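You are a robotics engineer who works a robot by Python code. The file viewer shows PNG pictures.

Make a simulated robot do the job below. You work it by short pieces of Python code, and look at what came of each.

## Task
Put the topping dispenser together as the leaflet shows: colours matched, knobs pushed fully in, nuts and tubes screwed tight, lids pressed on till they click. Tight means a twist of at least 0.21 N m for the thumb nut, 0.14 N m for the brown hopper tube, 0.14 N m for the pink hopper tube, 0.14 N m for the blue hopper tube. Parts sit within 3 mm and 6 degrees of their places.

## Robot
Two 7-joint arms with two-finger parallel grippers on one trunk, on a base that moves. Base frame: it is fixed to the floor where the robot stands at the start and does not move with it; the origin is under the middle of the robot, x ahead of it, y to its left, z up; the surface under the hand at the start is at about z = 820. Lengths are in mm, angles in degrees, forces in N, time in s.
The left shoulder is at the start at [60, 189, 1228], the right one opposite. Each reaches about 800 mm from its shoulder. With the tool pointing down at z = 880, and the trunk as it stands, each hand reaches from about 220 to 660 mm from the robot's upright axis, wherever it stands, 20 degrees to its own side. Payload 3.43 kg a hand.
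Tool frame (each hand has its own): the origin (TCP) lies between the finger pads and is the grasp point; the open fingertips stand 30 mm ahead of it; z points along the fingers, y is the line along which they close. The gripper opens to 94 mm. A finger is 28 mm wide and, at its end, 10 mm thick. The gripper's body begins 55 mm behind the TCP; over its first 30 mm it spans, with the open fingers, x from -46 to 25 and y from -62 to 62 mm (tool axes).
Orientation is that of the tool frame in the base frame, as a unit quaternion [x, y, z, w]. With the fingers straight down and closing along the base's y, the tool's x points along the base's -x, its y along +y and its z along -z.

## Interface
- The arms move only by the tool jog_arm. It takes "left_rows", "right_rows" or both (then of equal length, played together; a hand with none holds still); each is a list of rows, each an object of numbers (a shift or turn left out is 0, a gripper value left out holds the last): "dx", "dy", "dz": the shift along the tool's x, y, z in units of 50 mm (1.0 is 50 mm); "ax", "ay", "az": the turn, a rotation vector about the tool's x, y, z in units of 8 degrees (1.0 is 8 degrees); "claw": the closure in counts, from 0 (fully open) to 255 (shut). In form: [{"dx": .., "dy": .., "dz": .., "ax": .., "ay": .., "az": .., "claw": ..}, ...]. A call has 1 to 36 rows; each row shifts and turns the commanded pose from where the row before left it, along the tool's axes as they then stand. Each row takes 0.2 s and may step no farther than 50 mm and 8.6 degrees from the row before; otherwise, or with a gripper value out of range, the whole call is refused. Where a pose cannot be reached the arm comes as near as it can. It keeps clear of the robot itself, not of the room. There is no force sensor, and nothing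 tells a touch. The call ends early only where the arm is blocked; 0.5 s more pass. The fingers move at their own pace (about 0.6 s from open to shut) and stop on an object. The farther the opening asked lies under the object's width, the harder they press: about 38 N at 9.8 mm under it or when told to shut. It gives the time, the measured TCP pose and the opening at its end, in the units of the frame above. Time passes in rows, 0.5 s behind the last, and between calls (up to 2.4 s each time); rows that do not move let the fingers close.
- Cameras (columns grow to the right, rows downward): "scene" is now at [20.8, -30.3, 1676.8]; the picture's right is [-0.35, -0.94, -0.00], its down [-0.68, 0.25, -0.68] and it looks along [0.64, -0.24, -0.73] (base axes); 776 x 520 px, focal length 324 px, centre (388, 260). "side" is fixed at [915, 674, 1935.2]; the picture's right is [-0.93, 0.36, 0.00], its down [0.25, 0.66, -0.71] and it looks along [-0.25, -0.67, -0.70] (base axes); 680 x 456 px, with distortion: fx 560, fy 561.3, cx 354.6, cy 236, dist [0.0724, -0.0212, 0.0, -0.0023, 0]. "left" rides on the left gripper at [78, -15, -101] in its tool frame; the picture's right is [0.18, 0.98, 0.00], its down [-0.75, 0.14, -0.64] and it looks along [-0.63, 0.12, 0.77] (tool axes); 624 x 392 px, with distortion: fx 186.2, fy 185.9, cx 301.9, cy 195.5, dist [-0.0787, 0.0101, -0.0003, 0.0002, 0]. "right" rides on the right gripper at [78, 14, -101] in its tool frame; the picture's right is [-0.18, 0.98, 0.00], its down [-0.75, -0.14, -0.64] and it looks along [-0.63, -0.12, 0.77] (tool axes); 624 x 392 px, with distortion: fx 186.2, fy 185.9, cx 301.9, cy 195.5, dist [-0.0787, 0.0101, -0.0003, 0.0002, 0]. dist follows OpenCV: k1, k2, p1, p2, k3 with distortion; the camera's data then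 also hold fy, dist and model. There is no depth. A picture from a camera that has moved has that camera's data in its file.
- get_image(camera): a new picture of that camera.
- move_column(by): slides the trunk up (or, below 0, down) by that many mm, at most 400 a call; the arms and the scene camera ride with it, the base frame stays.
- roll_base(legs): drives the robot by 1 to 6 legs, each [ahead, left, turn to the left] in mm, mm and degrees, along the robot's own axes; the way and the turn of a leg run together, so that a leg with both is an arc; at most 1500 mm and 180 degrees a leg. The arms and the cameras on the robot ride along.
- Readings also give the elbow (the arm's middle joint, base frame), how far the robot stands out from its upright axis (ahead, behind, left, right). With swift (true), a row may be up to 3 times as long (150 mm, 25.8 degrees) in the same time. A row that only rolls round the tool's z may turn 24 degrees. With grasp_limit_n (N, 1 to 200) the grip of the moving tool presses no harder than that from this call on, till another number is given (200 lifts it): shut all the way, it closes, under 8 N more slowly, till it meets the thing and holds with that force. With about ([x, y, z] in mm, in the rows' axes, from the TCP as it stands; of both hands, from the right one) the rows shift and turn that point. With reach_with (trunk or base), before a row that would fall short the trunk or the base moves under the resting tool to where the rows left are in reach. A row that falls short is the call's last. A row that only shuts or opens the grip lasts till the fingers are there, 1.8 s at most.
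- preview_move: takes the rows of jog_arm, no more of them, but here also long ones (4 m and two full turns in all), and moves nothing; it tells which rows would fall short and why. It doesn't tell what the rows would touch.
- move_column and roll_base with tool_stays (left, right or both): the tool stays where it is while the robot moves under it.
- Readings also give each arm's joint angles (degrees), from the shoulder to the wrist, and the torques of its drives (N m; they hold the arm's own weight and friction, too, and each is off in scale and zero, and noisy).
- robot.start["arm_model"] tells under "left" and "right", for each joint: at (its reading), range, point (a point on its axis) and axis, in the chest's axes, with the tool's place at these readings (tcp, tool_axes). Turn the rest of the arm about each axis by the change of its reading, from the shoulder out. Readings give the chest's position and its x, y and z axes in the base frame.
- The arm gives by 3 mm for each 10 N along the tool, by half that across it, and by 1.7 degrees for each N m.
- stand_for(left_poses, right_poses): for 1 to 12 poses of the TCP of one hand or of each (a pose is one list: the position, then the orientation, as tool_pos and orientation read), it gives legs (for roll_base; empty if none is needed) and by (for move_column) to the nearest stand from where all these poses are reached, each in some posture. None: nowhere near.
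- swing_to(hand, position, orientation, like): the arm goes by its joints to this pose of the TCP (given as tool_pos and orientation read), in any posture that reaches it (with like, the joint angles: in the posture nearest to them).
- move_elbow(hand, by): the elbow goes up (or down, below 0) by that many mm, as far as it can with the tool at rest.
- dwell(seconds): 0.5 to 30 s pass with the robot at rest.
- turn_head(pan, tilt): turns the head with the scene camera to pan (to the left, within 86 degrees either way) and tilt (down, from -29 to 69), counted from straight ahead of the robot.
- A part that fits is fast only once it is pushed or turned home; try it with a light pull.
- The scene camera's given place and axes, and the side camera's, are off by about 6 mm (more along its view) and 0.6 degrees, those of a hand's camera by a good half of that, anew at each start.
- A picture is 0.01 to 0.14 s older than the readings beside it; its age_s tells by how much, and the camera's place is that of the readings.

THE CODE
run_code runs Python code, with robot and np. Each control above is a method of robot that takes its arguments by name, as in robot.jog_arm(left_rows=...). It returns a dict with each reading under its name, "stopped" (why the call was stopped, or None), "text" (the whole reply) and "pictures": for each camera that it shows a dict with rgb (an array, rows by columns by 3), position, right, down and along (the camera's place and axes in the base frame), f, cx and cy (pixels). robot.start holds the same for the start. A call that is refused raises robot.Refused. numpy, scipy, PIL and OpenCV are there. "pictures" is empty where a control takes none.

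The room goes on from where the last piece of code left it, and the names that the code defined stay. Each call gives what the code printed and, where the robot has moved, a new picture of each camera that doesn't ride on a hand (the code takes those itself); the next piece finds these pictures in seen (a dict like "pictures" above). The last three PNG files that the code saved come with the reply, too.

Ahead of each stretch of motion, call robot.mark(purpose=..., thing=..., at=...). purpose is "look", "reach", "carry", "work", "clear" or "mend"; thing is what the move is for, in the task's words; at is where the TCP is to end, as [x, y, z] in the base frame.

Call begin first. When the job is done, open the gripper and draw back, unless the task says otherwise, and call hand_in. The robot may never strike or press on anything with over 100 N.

Request:
begin()

```text
The code runs in /workdir/runs/start0.
time: 0.0
left_tool_pos: [458.6, 249.0, 1037.6]
left_orientation: [0.0, 1.0, 0.0, -0.001]
left_gripper_width: 94.0
left_joint angles: [8.6, 28.6, 20.8, 95.6, 0.0, 35.0, -8.6]
left_joint torques: [1.05, -13.11, -8.71, -3.76, 0.14, -0.03, 0.16]
left_elbow: [273.9, 221.0, 1442.9]
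right_tool_pos: [239.4, -499.6, 1106.8]
right_orientation: [0.0, 1.0, 0.0, -0.001]
right_gripper_width: 93.9
right_joint angles: [60.2, 16.8, 14.1, 109.3, 0.0, 39.8, -60.2]
right_joint torques: [-0.3, -9.78, -7.8, -4.51, -0.07, -0.07, 0.07]
right_elbow: [136.6, -326.4, 1496.7]
trunk travel left (down, up): [-800.0, 190.0]
robot x, y, heading: [-1.0, -0.7, -0.0]
stands out: [507.0, 230.0, 311.0, 562.0]
chest position: [1.1, 0.1, 1228.0]
chest axes: [[1.0, 0.0, -0.0012], [0.0, 1.0, 0.0007], [0.0012, -0.0007, 1.0]]
head pan, tilt: [-20.3, 46.7]
at 0 s; pictures: scene, side
```

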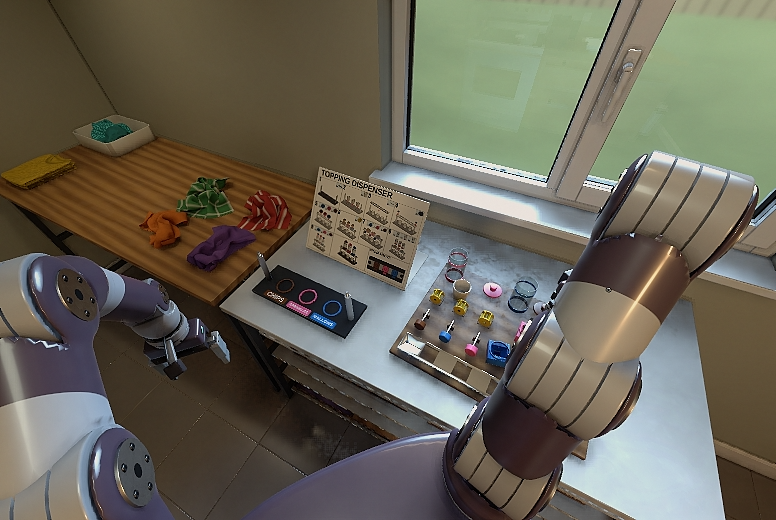

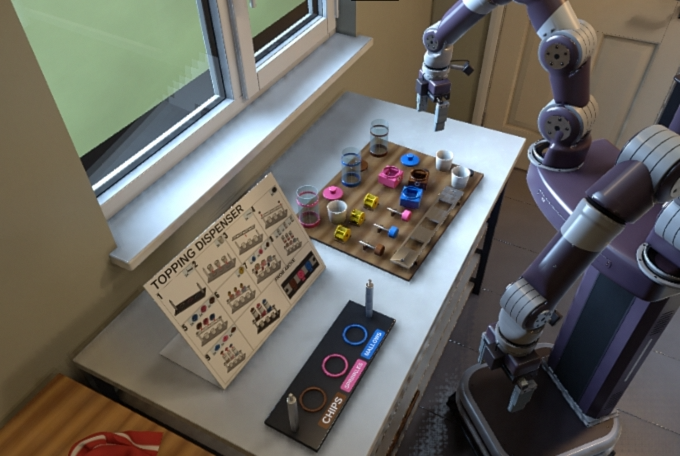

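```python
from PIL import Image
import cv2, os, json
print(os.getcwd())
print(robot.start.keys())
print(robot.start['arm_model'])
def save(a,name,crop=None,s=1):
    if isinstance(a,dict): a=a['rgb']
    im=Image.fromarray(np.asarray(a).astype(np.uint8))
    if crop: im=im.crop(crop)
    if s!=1: im=im.resize((int(im.width*s),int(im.height*s)),Image.LANCZOS)
    im.save(name)
P=robot.start['pictures']
for k in P: print(k,{a:b for a,b in P[k].items() if a!='rgb'})
save(P['scene'],'a.png',(290,150,450,300),7)
save(P['side'],'b.png',(130,160,340,400),5)
save(P['side'],'c.png',(280,105,500,295),5)
```

```text
/workdir/runs/start0
dict_keys(['stopped', 'text', 'time', 'left_tool_pos', 'left_orientation', 'left_gripper_width', 'left_joint angles', 'left_joint torques', 'left_elbow', 'right_tool_pos', 'right_orientation', 'right_gripper_width', 'right_joint angles', 'right_joint torques', 'right_elbow', 'trunk travel left (down, up)', 'robot x, y, heading', 'stands out', 'chest position', 'chest axes', 'head pan, tilt', 'pictures', 'arm_model'])
{'left': {'at': [8.64, 28.56, 20.8, 95.62, 0.0, 35.02, -8.64], 'range': [[-129.0, 129.0], [-18.0, 155.0], [-26.0, 95.0], [2.0, 147.0], [-164.0, 164.0], [-115.0, 55.0], [-172.0, 172.0]], 'point': [[58.6, 189.6, -99.7], [58.5, 189.7, 0.3], [133.4, 201.2, 139.9], [274.7, 222.7, 217.1], [352.0, 234.4, 166.3], [456.5, 250.2, 15.8], [456.6, 250.1, -54.2]], 'axis': [[-0.0012, 0.0007, 1.0], [-0.1503, 0.9886, -0.0009], [-0.1503, 0.9886, -0.0009], [-0.1503, 0.9886, -0.0009], [-0.5685, -0.0857, 0.8182], [-0.1503, 0.9886, -0.0009], [-0.0014, 0.0007, 1.0]], 'slides': [False, False, False, False, False, False, False], 'tcp': [456.8, 250.0, -189.2], 'tool_axes': [[-1.0, 0.0, -0.0014], [0.0, 1.0, -0.0007], [0.0014, -0.0007, -1.0]]}, 'right': {'at': [60.2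, 16.84, 14.12, 109.26, 0.01, 39.78, -60.21], 'range': [[-129.0, 129.0], [-18.0, 155.0], [-26.0, 95.0], [2.0, 147.0], [-164.0, 164.0], [-115.0, 55.0], [-172.0, 172.0]], 'point': [[58.6, -188.1, -99.4], [58.5, -188.0, 0.6], [81.2, -227.8, 152.6], [136.4, -324.4, 271.0], [177.2, -395.6, 226.8], [235.9, -497.8, 85.6], [236.0, -497.9, 15.6]], 'axis': [[0.0012, -0.0007, -1.0], [0.8677, 0.497, 0.0007], [0.8677, 0.497, 0.0007], [0.8677, 0.497, 0.0007], [0.319, -0.5558, -0.7677], [0.8678, 0.4969, 0.0008], [0.0013, -0.0006, -1.0]], 'slides': [False, False, False, False, False, False, False], 'tcp': [236.2, -498.0, -119.4], 'tool_axes': [[-1.0, -0.0001, -0.0013], [-0.0001, 1.0, -0.0006], [0.0013, -0.0006, -1.0]]}}
scene {'position': array([  20.8,  -30.3, 1676.8]), 'right': array([-3.476e-01, -9.377e-01, -2.000e-04]), 'down': array([-0.6832,  0.2534, -0.6849]), 'along': array([ 0.6422, -0.2379, -0.7287]), 'f': 324.3, 'cx': 388.0, 'cy': 260.0, 'age_s': 0.021}
right {'position': array([ 161.5, -487. , 1208.9]), 'right': array([0.1836, 0.983 , 0.001 ]), 'down': array([ 0.7547, -0.1415,  0.6406]), 'along': array([ 0.6299, -0.1169, -0.7679]), 'f': 186.2, 'cx': 301.9, 'cy': 195.5, 'fy': 185.9, 'dist': array([-0.0787,  0.0101, -0.0003,  0.0002,  0.    ]), 'model': 'radial', 'age_s': 0.038}
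left {'position': array([ 379.1,  232.8, 1138.2]), 'right': array([-0.1841,  0.9829,  0.001 ]), 'down': array([0.7541, 0.1406, 0.6415]), 'along': array([ 0.6304,  0.1188, -0.7672]), 'f': 186.2, 'cx': 301.9, 'cy': 195.5, 'fy': 185.9, 'dist': array([-0.0787,  0.0101, -0.0003,  0.0002,  0.    ]), 'model': 'radial', 'age_s': 0.036}
side {'position': array([ 915. ,  674. , 1935.2]), 'right': array([-0.9342,  0.3567,  0.    ]), 'down': array([ 0.2504,  0.6558, -0.7122]), 'along': array([-0.254 , -0.6654, -0.702 ]), 'f': 560.0, 'cx': 354.6, 'cy': 236.0, 'fy': 561.3, 'dist': array([ 0.0724, -0.0212,  0.    , -0.0023,  0.    ]), 'model': 'radial', 'age_s': 0.039}
at 0 s; pictures: a.png, b.png, c.png
```

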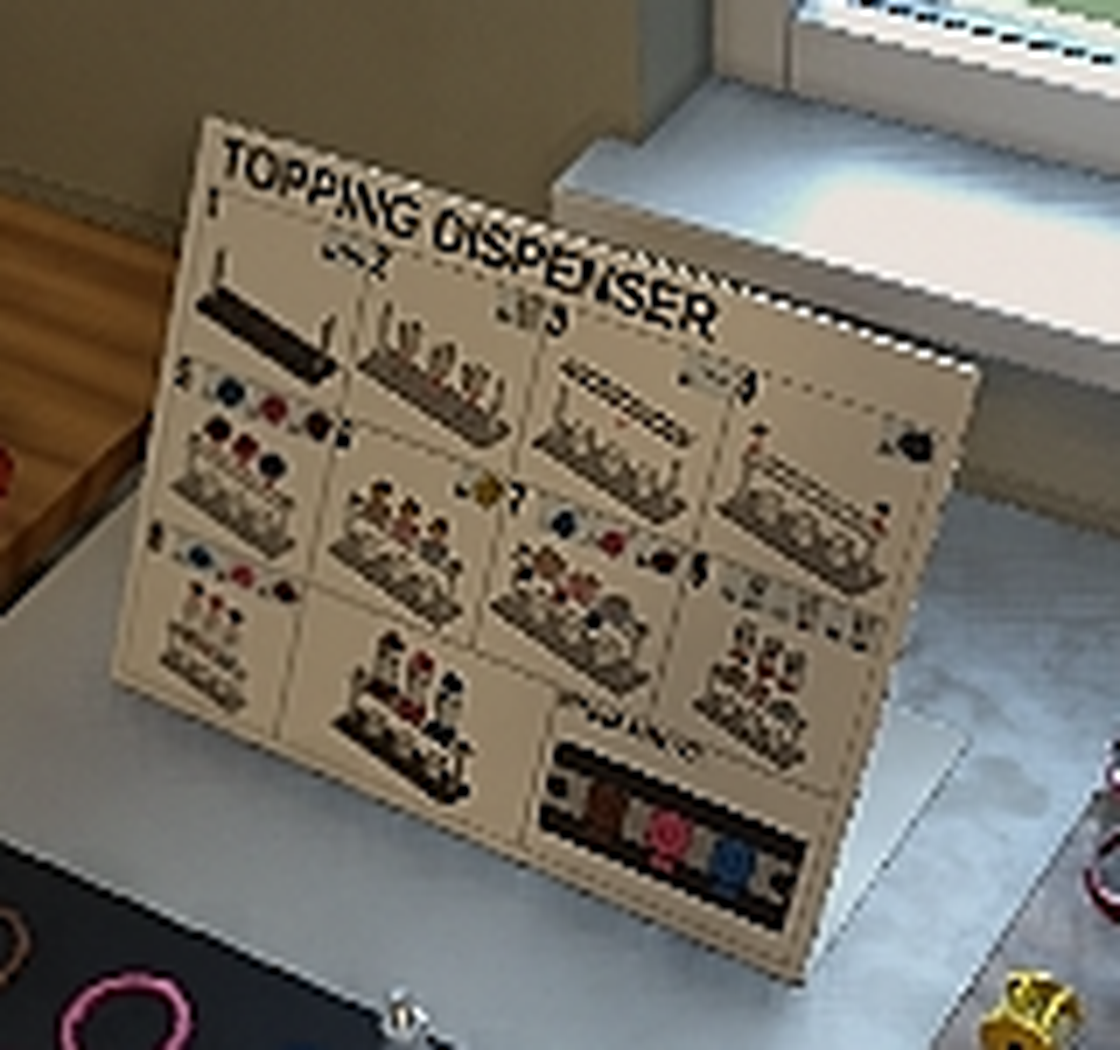

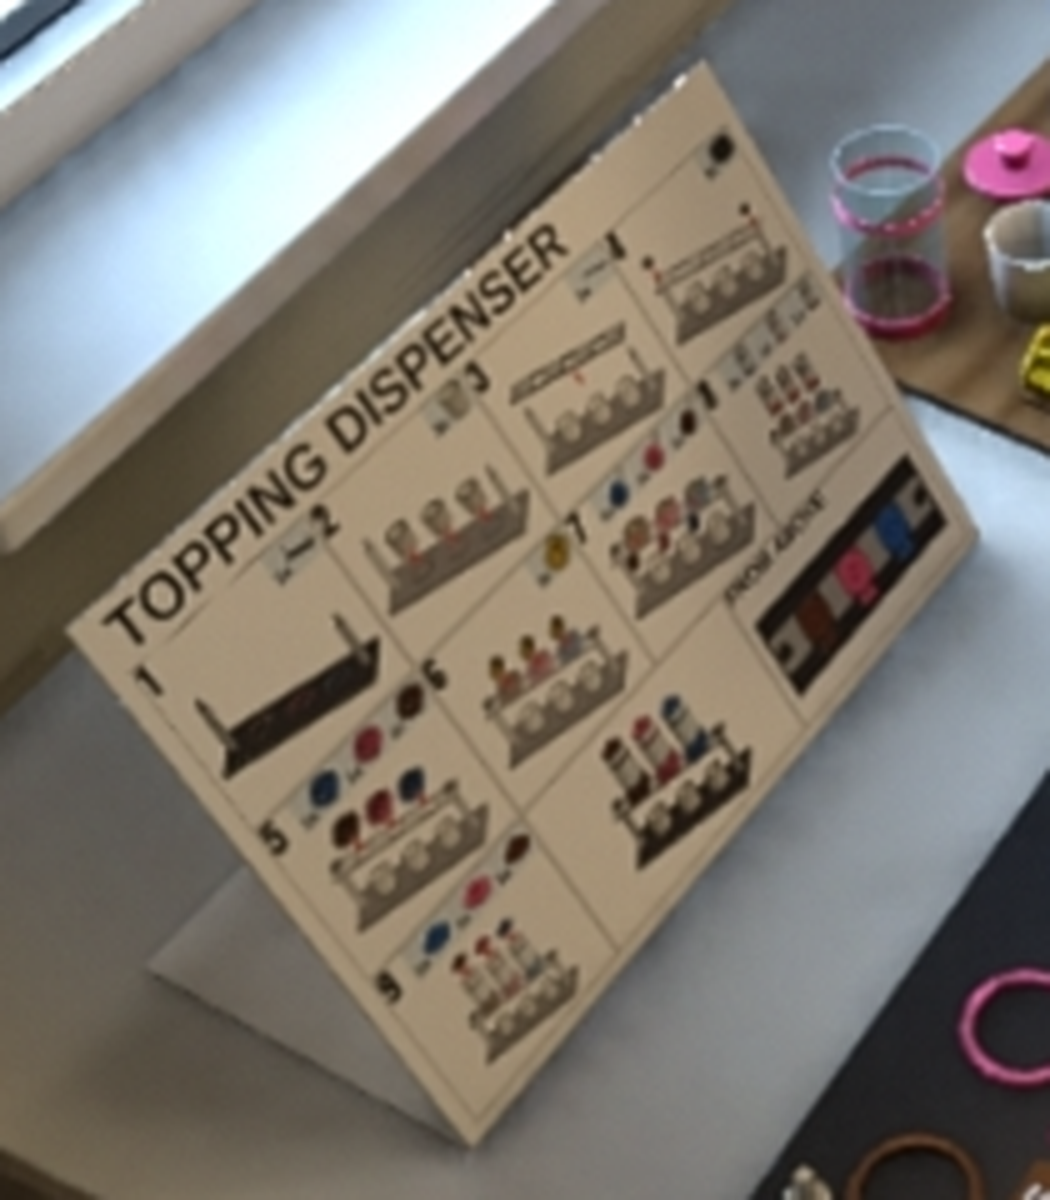

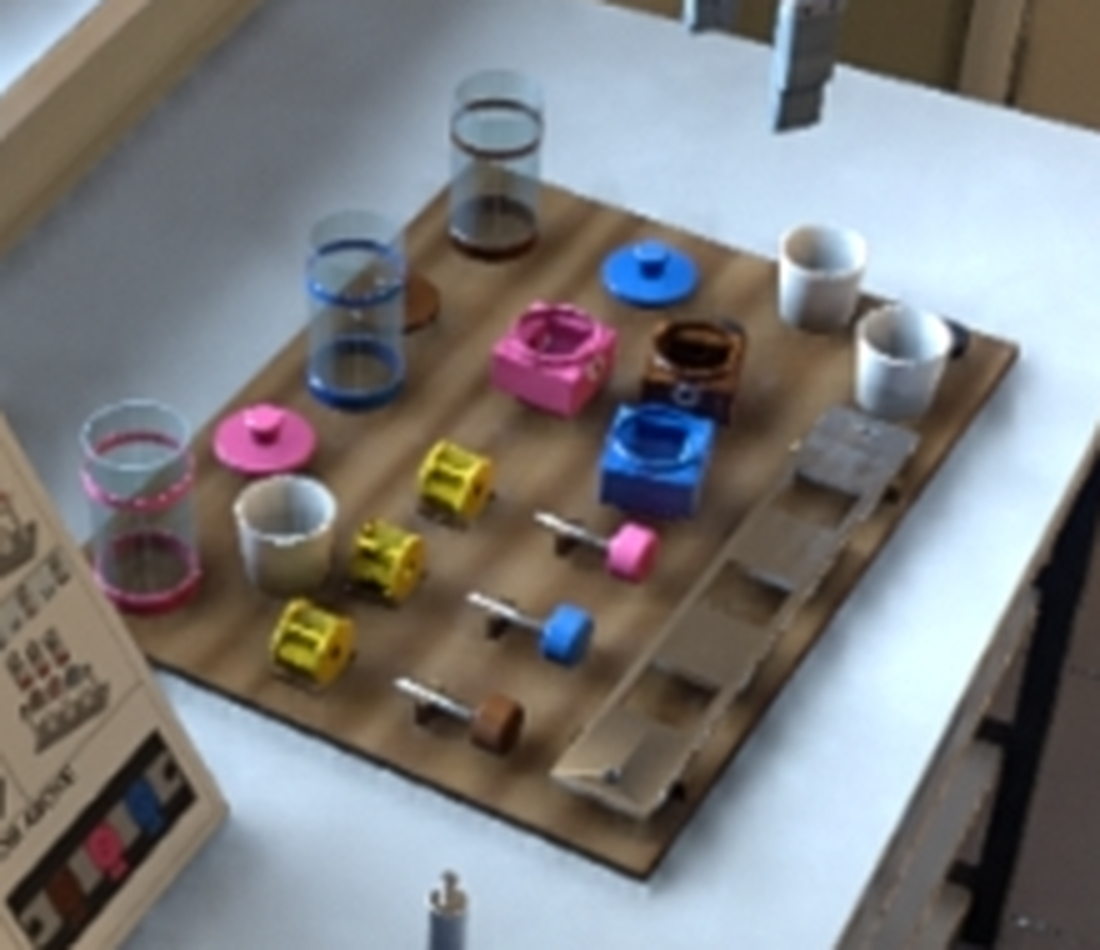

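```python
save(P['left'],'a.png',None,2)
save(P['right'],'b.png',None,2)
save(P['scene'],'c.png',(230,220,600,470),3.5)
```

```text
at 0 s; pictures: a.png, b.png, c.png
```

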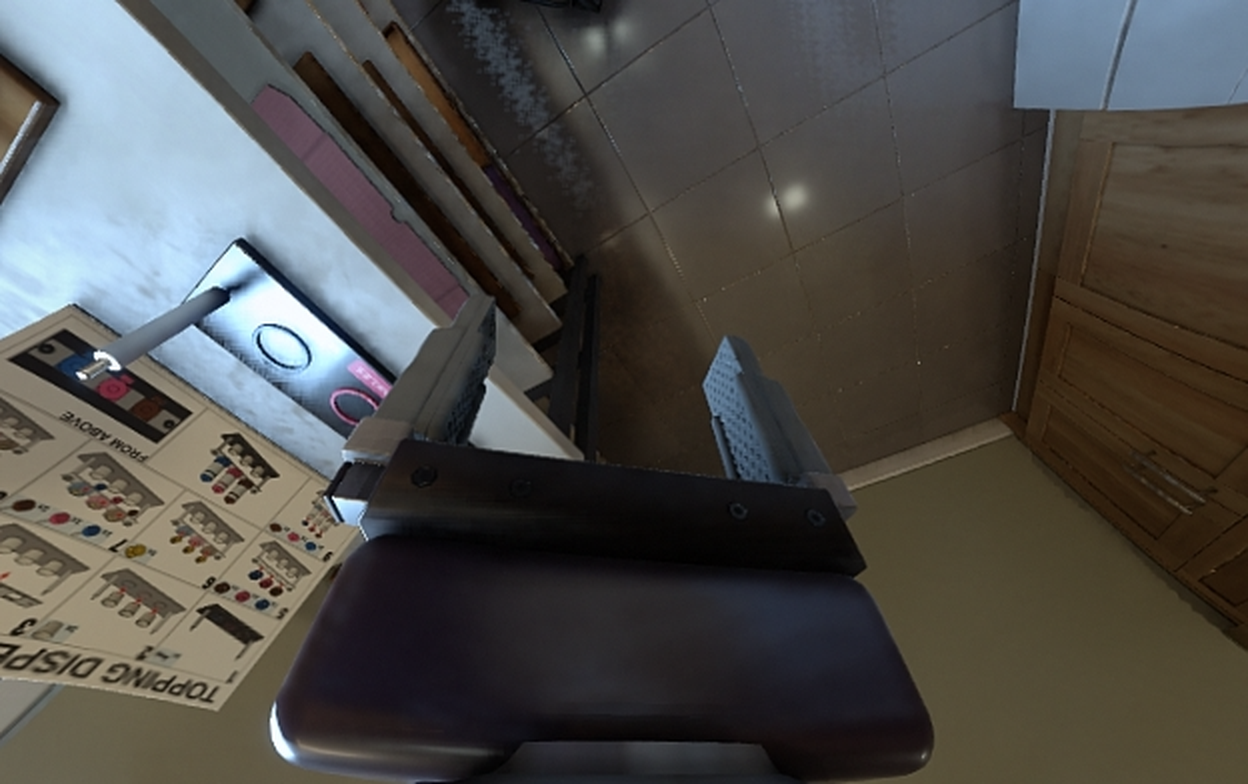

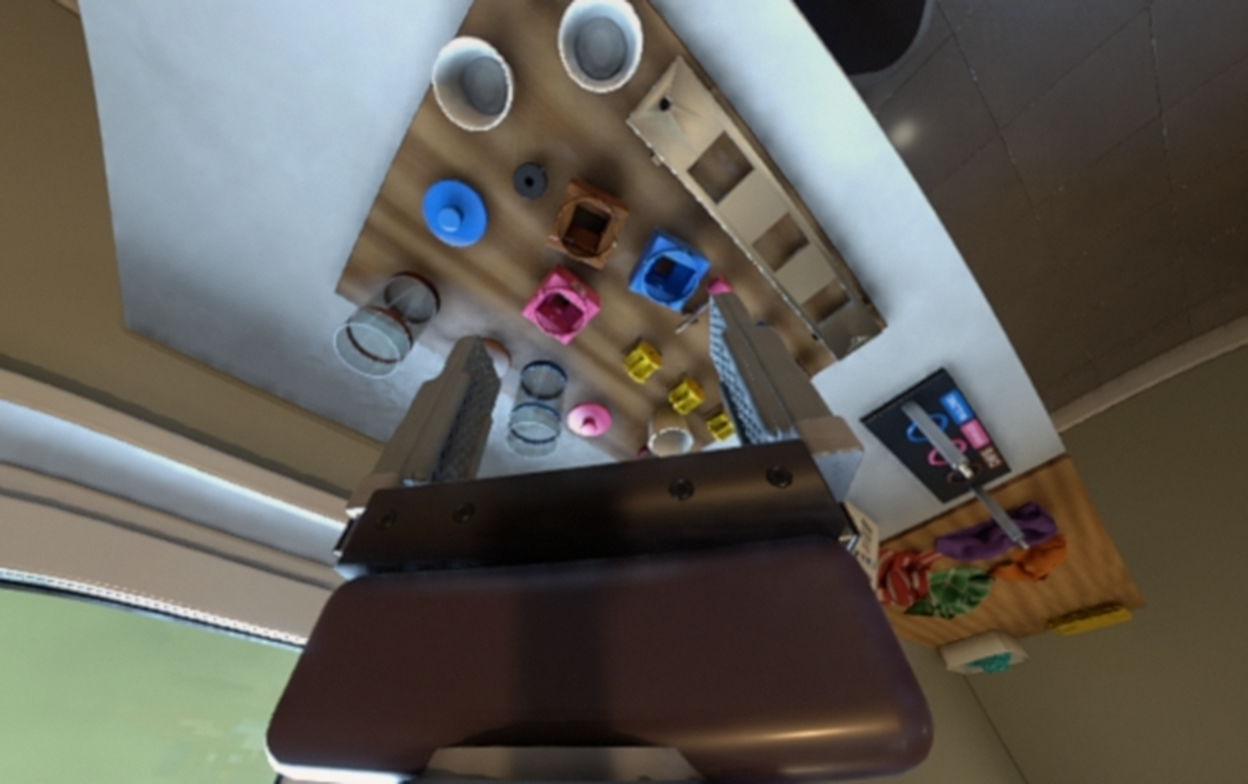

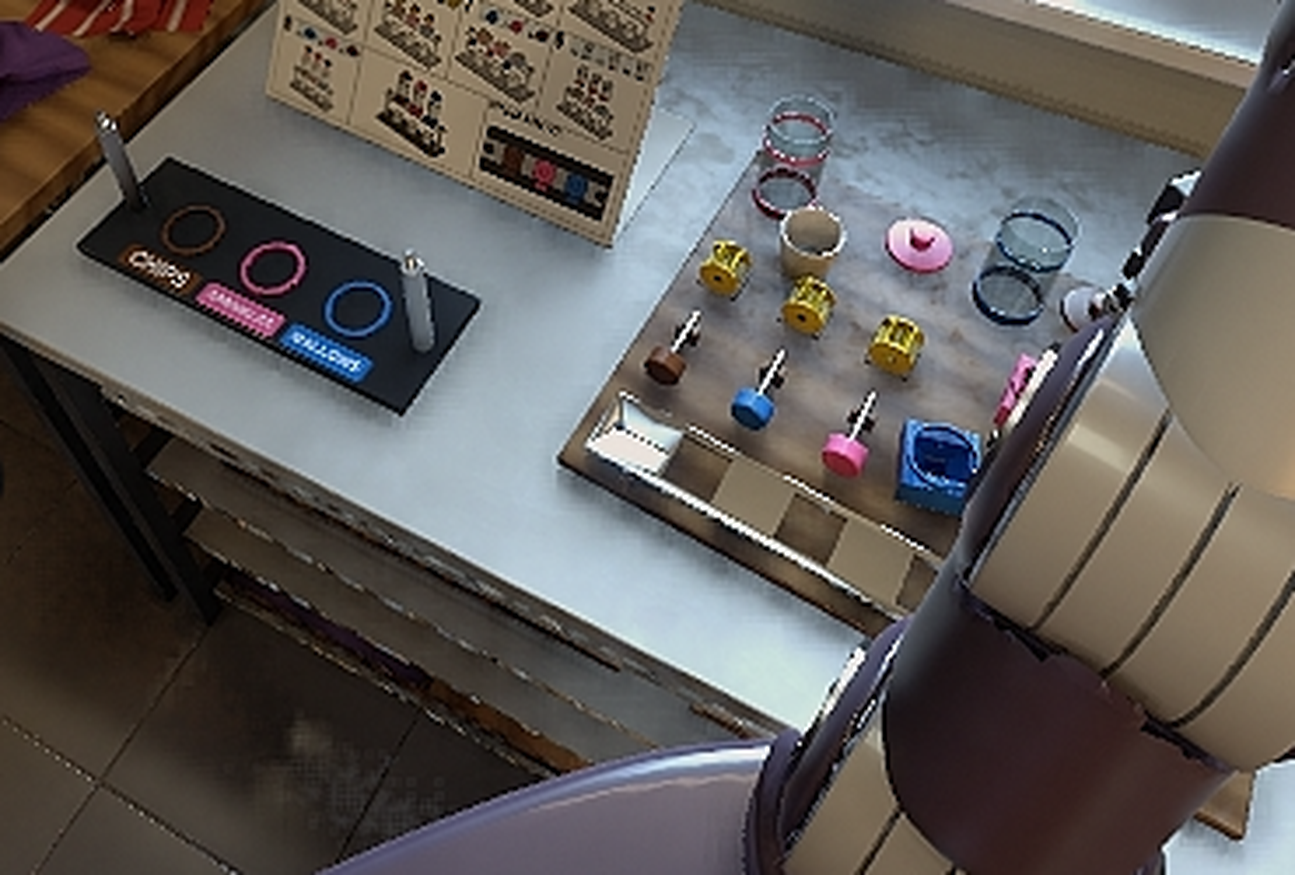

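```python
from scipy.spatial.transform import Rotation as Rot
from scipy.optimize import least_squares
from PIL import ImageDraw
np.set_printoptions(precision=2,suppress=True,linewidth=160)
def camR(c): 
    M=np.array([c['right'],c['down'],c['along']],float)
    u,s,vt=np.linalg.svd(M); return u@vt
def proj(c,X):
    X=np.asarray(X,float); sh=X.shape[:-1]
    Y=(X.reshape(-1,3)-c['position'])@camR(c).T
    x=Y[:,0]/Y[:,2]; y=Y[:,1]/Y[:,2]
    if 'dist' in c:
        k1,k2,p1,p2,k3=c['dist']; r2=x*x+y*y; g=1+k1*r2+k2*r2*r2+k3*r2**3
        x,y=x*g+2*p1*x*y+p2*(r2+2*x*x), y*g+p1*(r2+2*y*y)+2*p2*x*y
    uv=np.stack([c['f']*x+c['cx'],c.get('fy',c['f'])*y+c['cy']],-1)
    uv[Y[:,2]<=0]=-1e4
    return uv.reshape(sh+(2,))
def ray(c,uv):
    uv=np.asarray(uv,float); sh=uv.shape[:-1]; uv=uv.reshape(-1,2)
    xd=(uv[:,0]-c['cx'])/c['f']; yd=(uv[:,1]-c['cy'])/c.get('fy',c['f'])
    x,y=xd.copy(),yd.copy()
    if 'dist' in c:
        k1,k2,p1,p2,k3=c['dist']
        for i in range(60):
            r2=x*x+y*y; g=1+k1*r2+k2*r2*r2+k3*r2**3
            x,y=(xd-2*p1*x*y-p2*(r2+2*x*x))/g,(yd-p1*(r2+2*y*y)-2*p2*x*y)/g
    d=np.stack([x,y,np.ones_like(x)],-1)@camR(c)
    d/=np.linalg.norm(d,axis=1,keepdims=True)
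    return d.reshape(sh+(3,))
def onz(c,uv,z):
    d=ray(c,uv); t=(z-c['position'][2])/d[...,2]
    return c['position']+d*t[...,None]
def tri(obs):
    A=np.zeros((3,3));b=np.zeros(3)
    for c,uv in obs:
        d=ray(c,uv); M=np.eye(3)-np.outer(d,d); A+=M; b+=M@c['position']
    X=np.linalg.solve(A,b)
    return X,[float(np.round(np.linalg.norm(proj(c,X)-np.array(uv)),2)) for c,uv in obs]
def zoom(c,name,box,s,marks=None,gain=1.0,gamma=1.0,lines=None,grid=10):
    a=c['rgb'] if isinstance(c,dict) else c
    a=np.clip(255*(np.clip(a.astype(float)*gain,0,255)/255)**gamma,0,255).astype(np.uint8)
    x0,y0,x1,y1=[int(v) for v in box]
    im=Image.fromarray(a).crop((x0,y0,x1,y1)).resize((int((x1-x0)*s),int((y1-y0)*s)),Image.BICUBIC)
    d=ImageDraw.Draw(im)
    T=lambda u,v:((u-x0+0.5)*s,(v-y0+0.5)*s)
    if grid:
      for u in range((x0//grid+1)*grid,x1,grid):
        X=T(u,0)[0]; d.line([(X,0),(X,6)],fill=(255,255,0)); d.text((X-8,7),str(u),fill=(255,255,0))
      for v in range((y0//grid+1)*grid,y1,grid):
        Y=T(0,v)[1]; d.line([(0,Y),(6,Y)],fill=(255,255,0)); d.text((8,Y-5),str(v),fill=(255,255,0))
    if marks is not None:
        for u,v in np.asarray(marks).reshape(-1,2):
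            X,Y=T(u,v); d.ellipse([X-1.5,Y-1.5,X+1.5,Y+1.5],fill=(0,255,0))
    if lines is not None:
        for L in lines:
            d.line([T(u,v) for u,v in L],fill=(0,255,0),width=1)
    if name: im.save(name)
    return im
zoom(P['side'],'a.png',(250,265,410,456),6)
zoom(P['scene'],'b.png',(240,240,380,350),8)
zoom(P['left'],'c.png',(0,100,220,360),5)
```

```text
at 0 s; pictures: a.png, b.png, c.png
```

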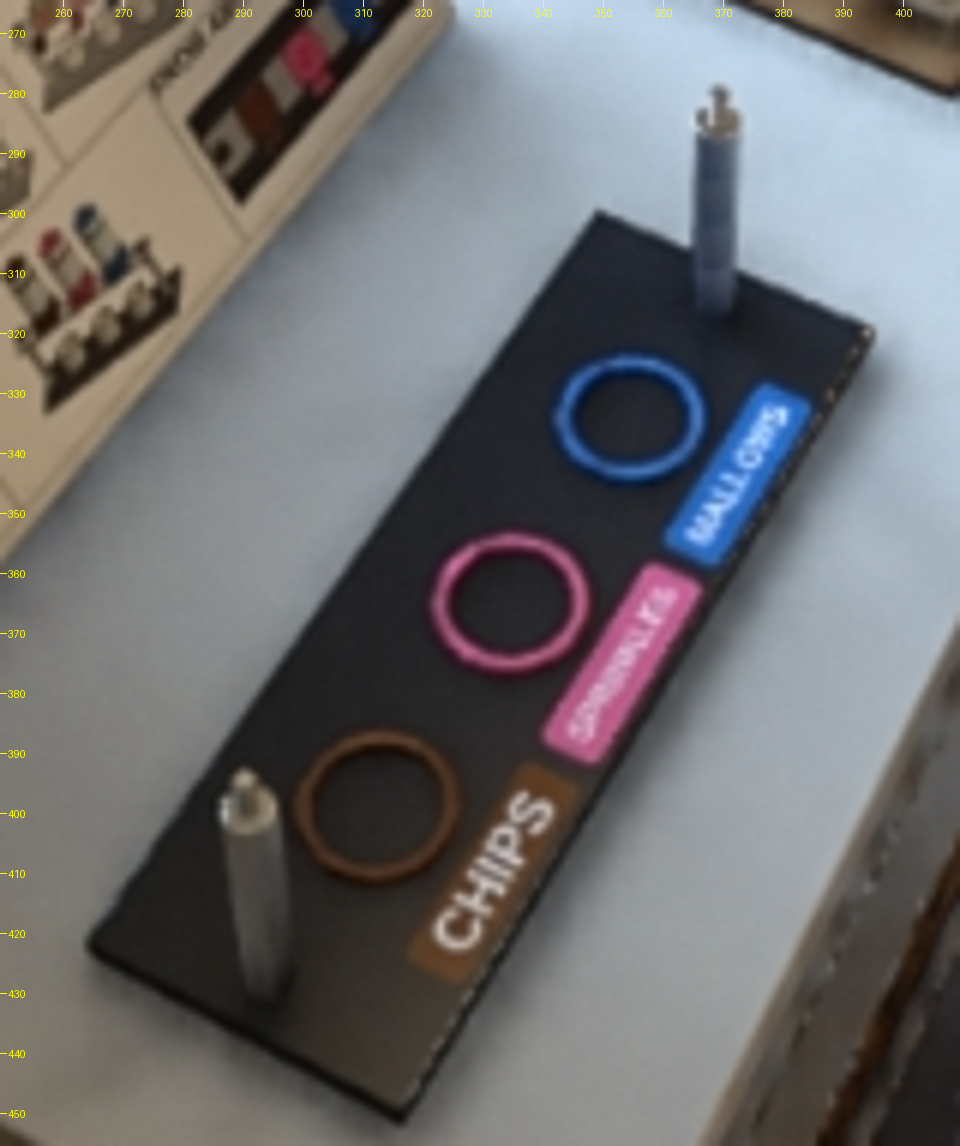

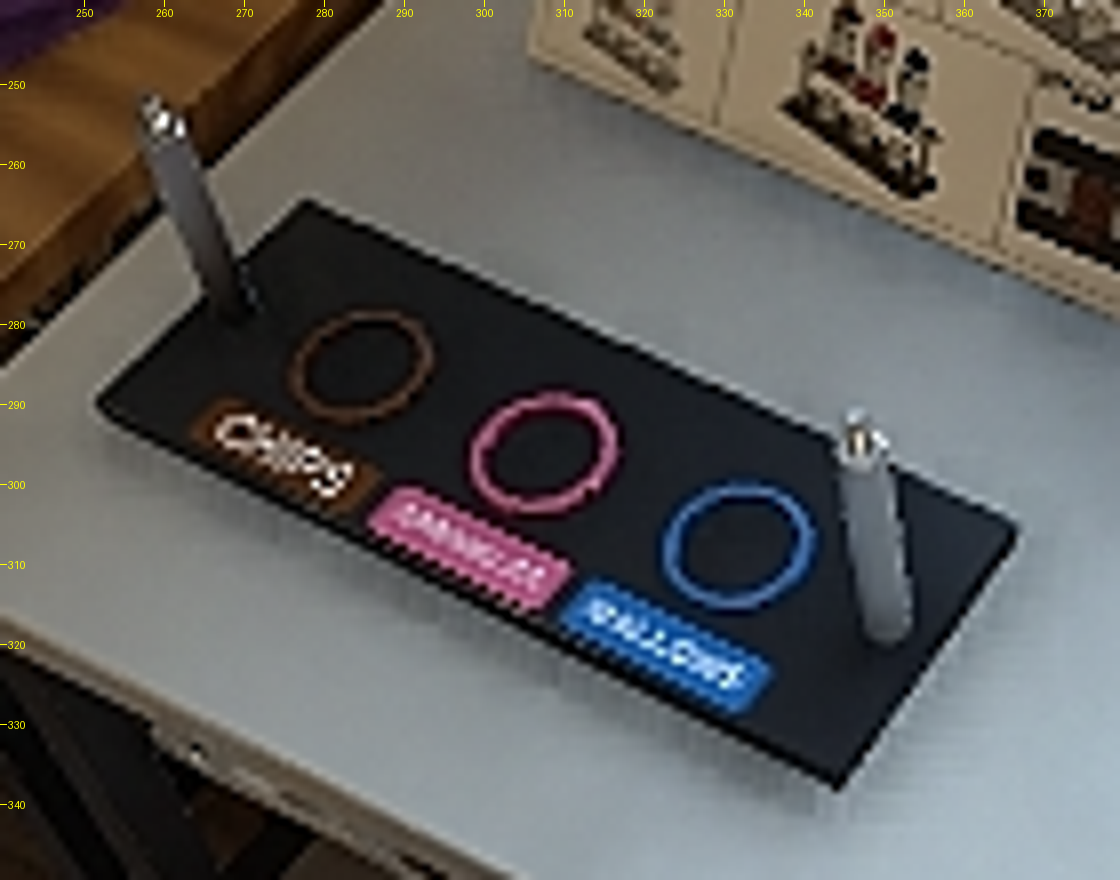

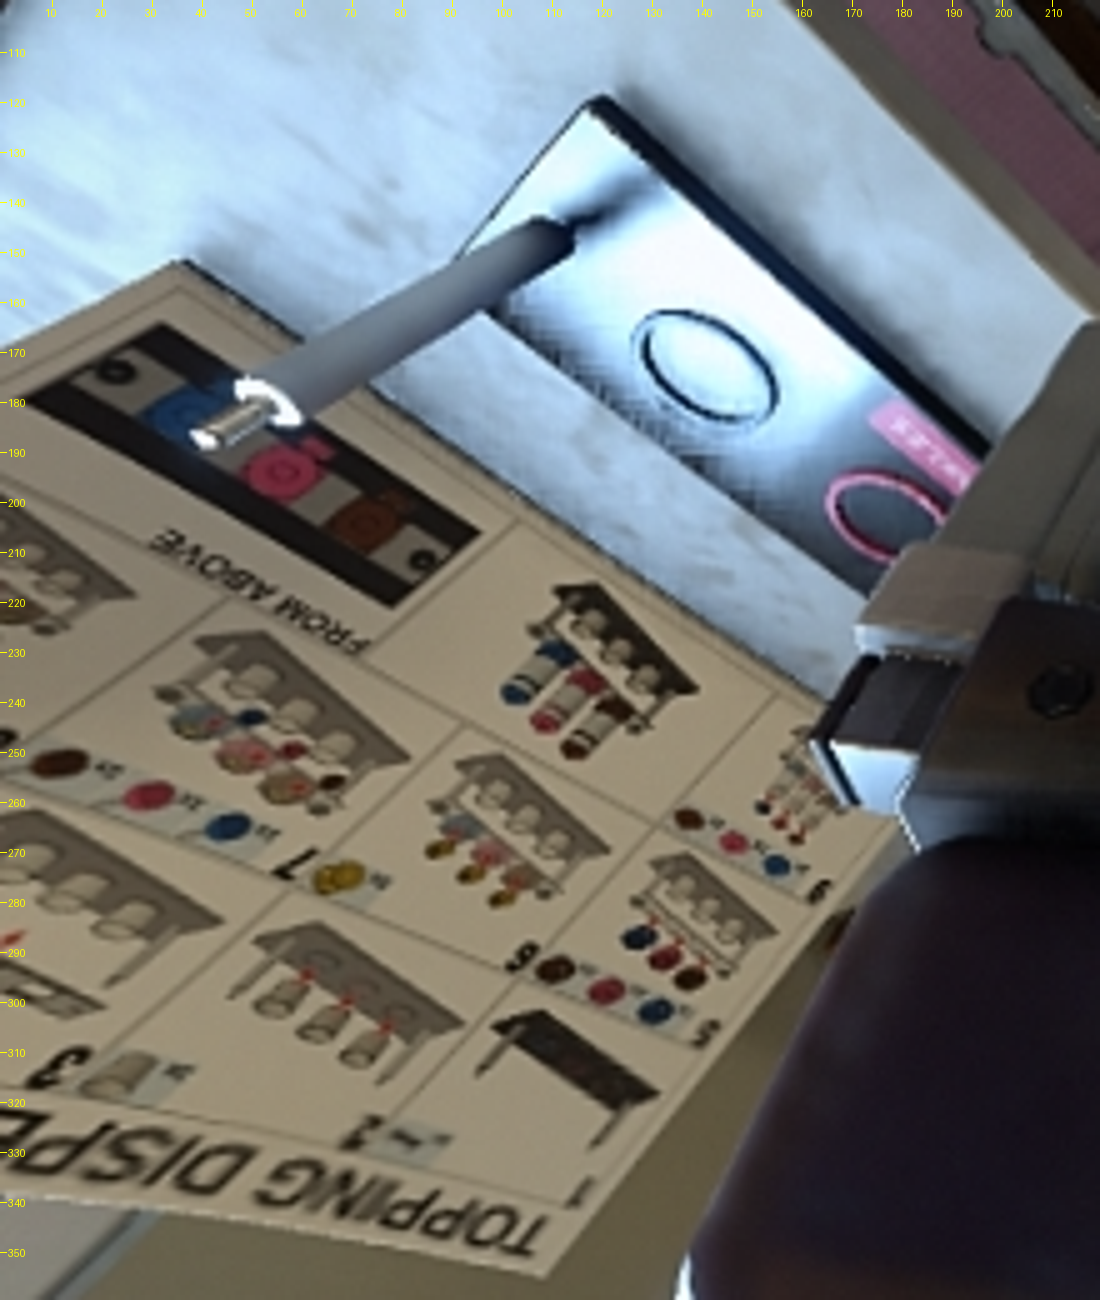

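```python
S,D,L,Rr=P['scene'],P['side'],P['left'],P['right']
pts={'ringBr':[(S,(284.7,285.1)),(D,(312.3,398.8))],
'ringPk':[(S,(307.5,296.1)),(D,(334.4,364.8))],
'ringBl':[(S,(331.8,307.6)),(D,(354.5,333.9)),(L,(140.5,173))],
'postR_sh':[(S,(347.2,295)),(D,(369,284.3)),(L,(53.3,179.8))],
'postR_top':[(S,(346.4,291.6)),(D,(369.4,279.8)),(L,(40.5,187))],
'postL_sh':[(S,(259.9,255.3)),(D,(291,399.6))],
'postL_top':[(S,(258.3,252)),(D,(290.2,394))],
'cornerFR':[(S,(344.3,336.8)),(D,(394.5,319.3)),(L,(117.5,120.5))],
'cornerBR':[(S,(366.7,305)),(D,(349,299.3))],
'cornerBL':[(S,(277.5,264.3)),(D,(264,421))],
'cornerFL':[(S,(251.3,289.6)),(D,(316.5,449.5))]}
for k,v in pts.items(): print(k,*tri(v))
zoom(Rr,'a.png',(160,0,320,200),6)
zoom(Rr,'b.png',(290,0,460,240),5)
zoom(D,'c.png',(380,130,495,290),7)
```

```text
ringBr [779.24  58.32 828.27] [0.57, 0.86]
ringPk [706.85  -4.34 828.32] [0.68, 0.96]
ringBl [635.7  -66.   827.34] [1.23, 1.2, 1.94]
postR_sh [ 582.66 -112.12  936.79] [1.42, 1.52, 3.0]
postR_top [ 582.1  -111.25  954.49] [1.33, 1.49, 2.53]
postL_sh [832.02 104.15 936.2 ] [0.79, 1.27]
postL_top [831.01 103.42 953.4 ] [0.34, 0.54]
cornerFR [526.99 -76.45 820.15] [1.2, 1.41, 2.62]
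cornerBR [ 608.57 -173.96  824.6 ] [0.9, 1.12]
cornerBL [888.26  68.62 824.44] [0.31, 0.51]
cornerFL [804.16 165.45 822.54] [0.39, 0.61]
at 0 s; pictures: a.png, b.png, c.png
```

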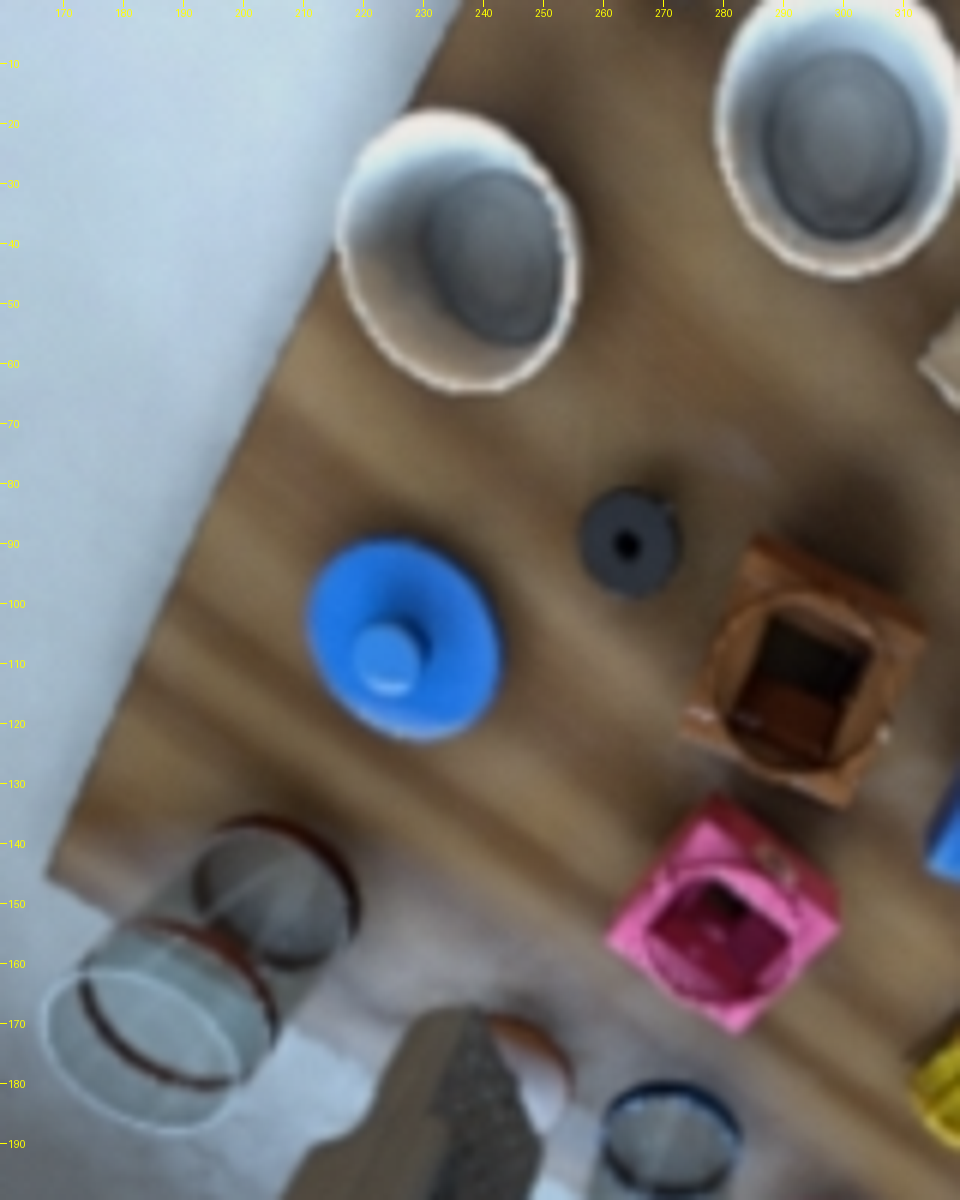

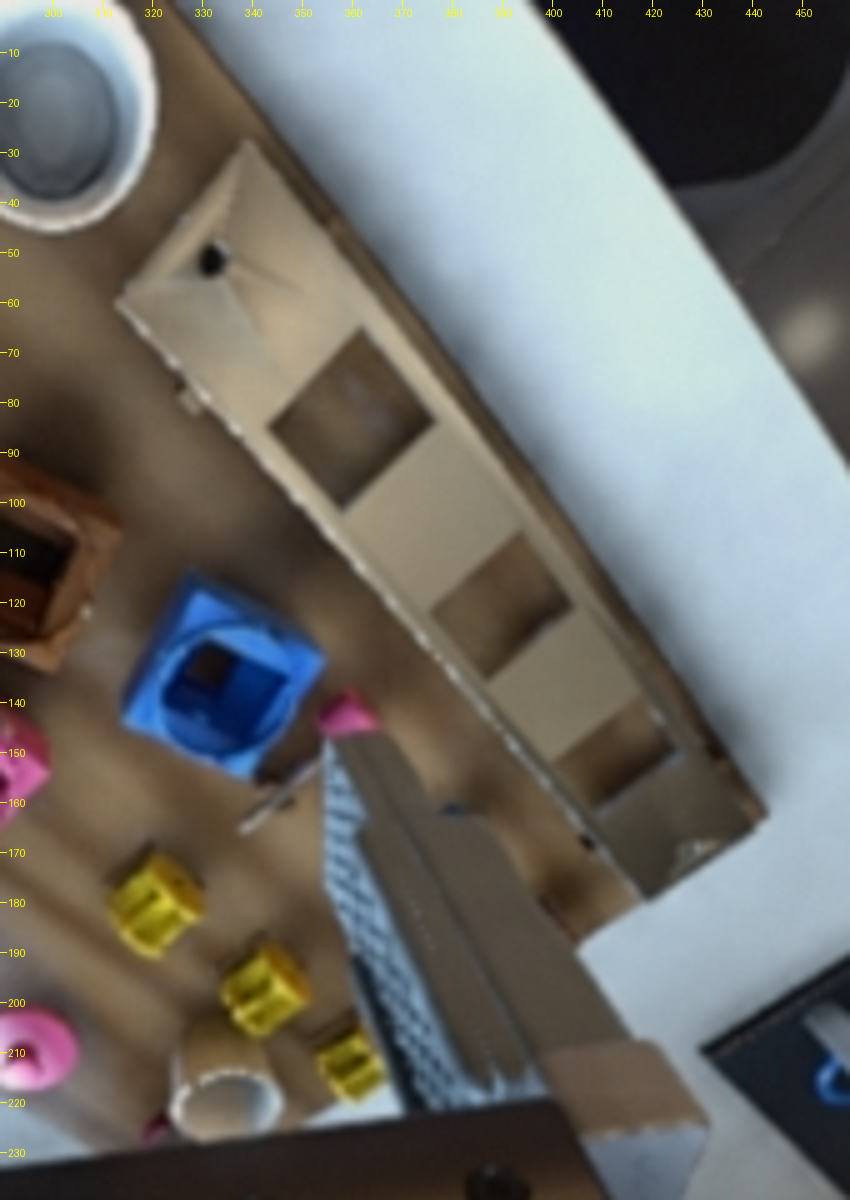

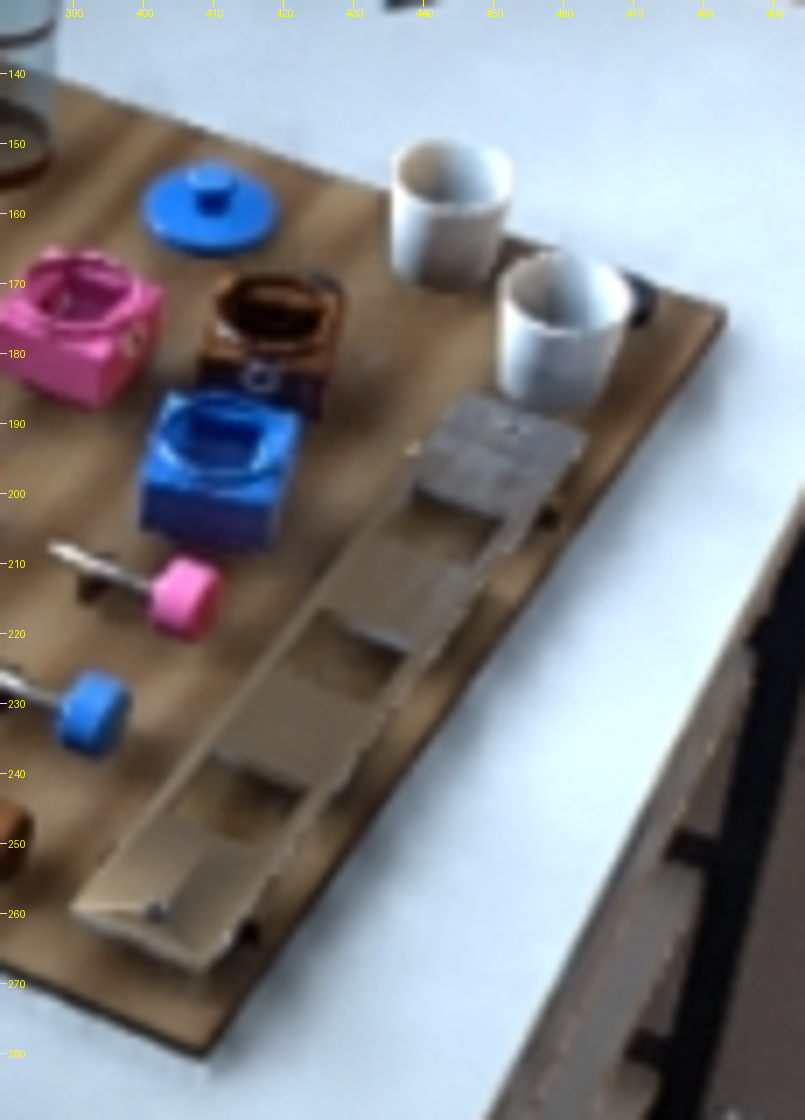

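```python
TH=np.radians(-49.1)
U=np.array([np.cos(TH),np.sin(TH),0]); V=np.array([-np.sin(TH),np.cos(TH),0]); Z=np.array([0,0,1.])
TR=np.array([U,V,Z])
def W(u,v=None,z=None):
    p=np.asarray(u,float) if v is None else np.array([u,v,z],float)
    return p@TR
def T(X): return np.asarray(X,float)@TR.T
def ortho(c,name,u0,u1,v0,v1,z,s=2,grid=50,gain=1,gamma=1,marks=None,lines=None):
    # up = +u, left = +v
    us=u1-(np.arange(int((u1-u0)*s))+0.5)/s; vs=v1-(np.arange(int((v1-v0)*s))+0.5)/s
    vv,uu=np.meshgrid(vs,us)
    X=W(np.stack([uu,vv,np.full_like(uu,z)],-1))
    p=proj(c,X).astype(np.float32)
    a=cv2.remap(c['rgb'],p[...,0],p[...,1],cv2.INTER_CUBIC)
    a=np.clip(255*(np.clip(a.astype(float)*gain,0,255)/255)**gamma,0,255).astype(np.uint8)
    im=Image.fromarray(a); d=ImageDraw.Draw(im)
    TT=lambda u,v:((v1-v)*s-0.5,(u1-u)*s-0.5)
    if grid:
        for u in np.arange(np.ceil(u0/grid)*grid,u1,grid):
            y=TT(u,0)[1]; d.line([(0,y),(8,y)],fill=(255,255,0)); d.text((10,y-5),'%d'%u,fill=(255,255,0))
            for v in np.arange(np.ceil(v0/grid)*grid,v1,grid):
                x=TT(u,v)[0]; d.point([(x,y),(x+1,y),(x-1,y),(x,y+1),(x,y-1)],fill=(255,255,0))
        for v in np.arange(np.ceil(v0/grid)*grid,v1,grid):
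            x=TT(0,v)[0]; d.line([(x,0),(x,8)],fill=(255,255,0)); d.text((x-8,10),'%d'%v,fill=(255,255,0))
    if marks is not None:
        for m in marks:
            x,y=TT(m[0],m[1]); d.ellipse([x-2,y-2,x+2,y+2],fill=(0,255,0))
    if lines is not None:
        for Ln in lines: d.line([TT(p[0],p[1]) for p in Ln],fill=(0,255,0))
    if name: im.save(name)
    return im
ortho(S,'a.png',250,950,-500,850,825,1)
ortho(D,'b.png',250,950,-500,850,825,1)
ortho(Rr,'c.png',250,950,-500,850,825,1)
for k,v in pts.items(): print(k,T(tri(v)[0]))
```

```text
ringBr [466.12 627.18 828.27]
ringPk [466.08 531.43 828.32]
ringBl [466.1  437.28 827.34]
postR_sh [466.24 366.99 936.79]
postR_top [465.22 367.14 954.49]
postL_sh [466.04 697.08 936.2 ]
postL_top [465.92 695.84 953.4 ]
cornerFR [402.82 348.28 820.15]
cornerBR [529.95 346.09 824.6 ]
cornerBL [529.71 716.32 824.44]
cornerFL [401.46 716.16 822.54]
at 0 s; pictures: a.png, b.png, c.png
```

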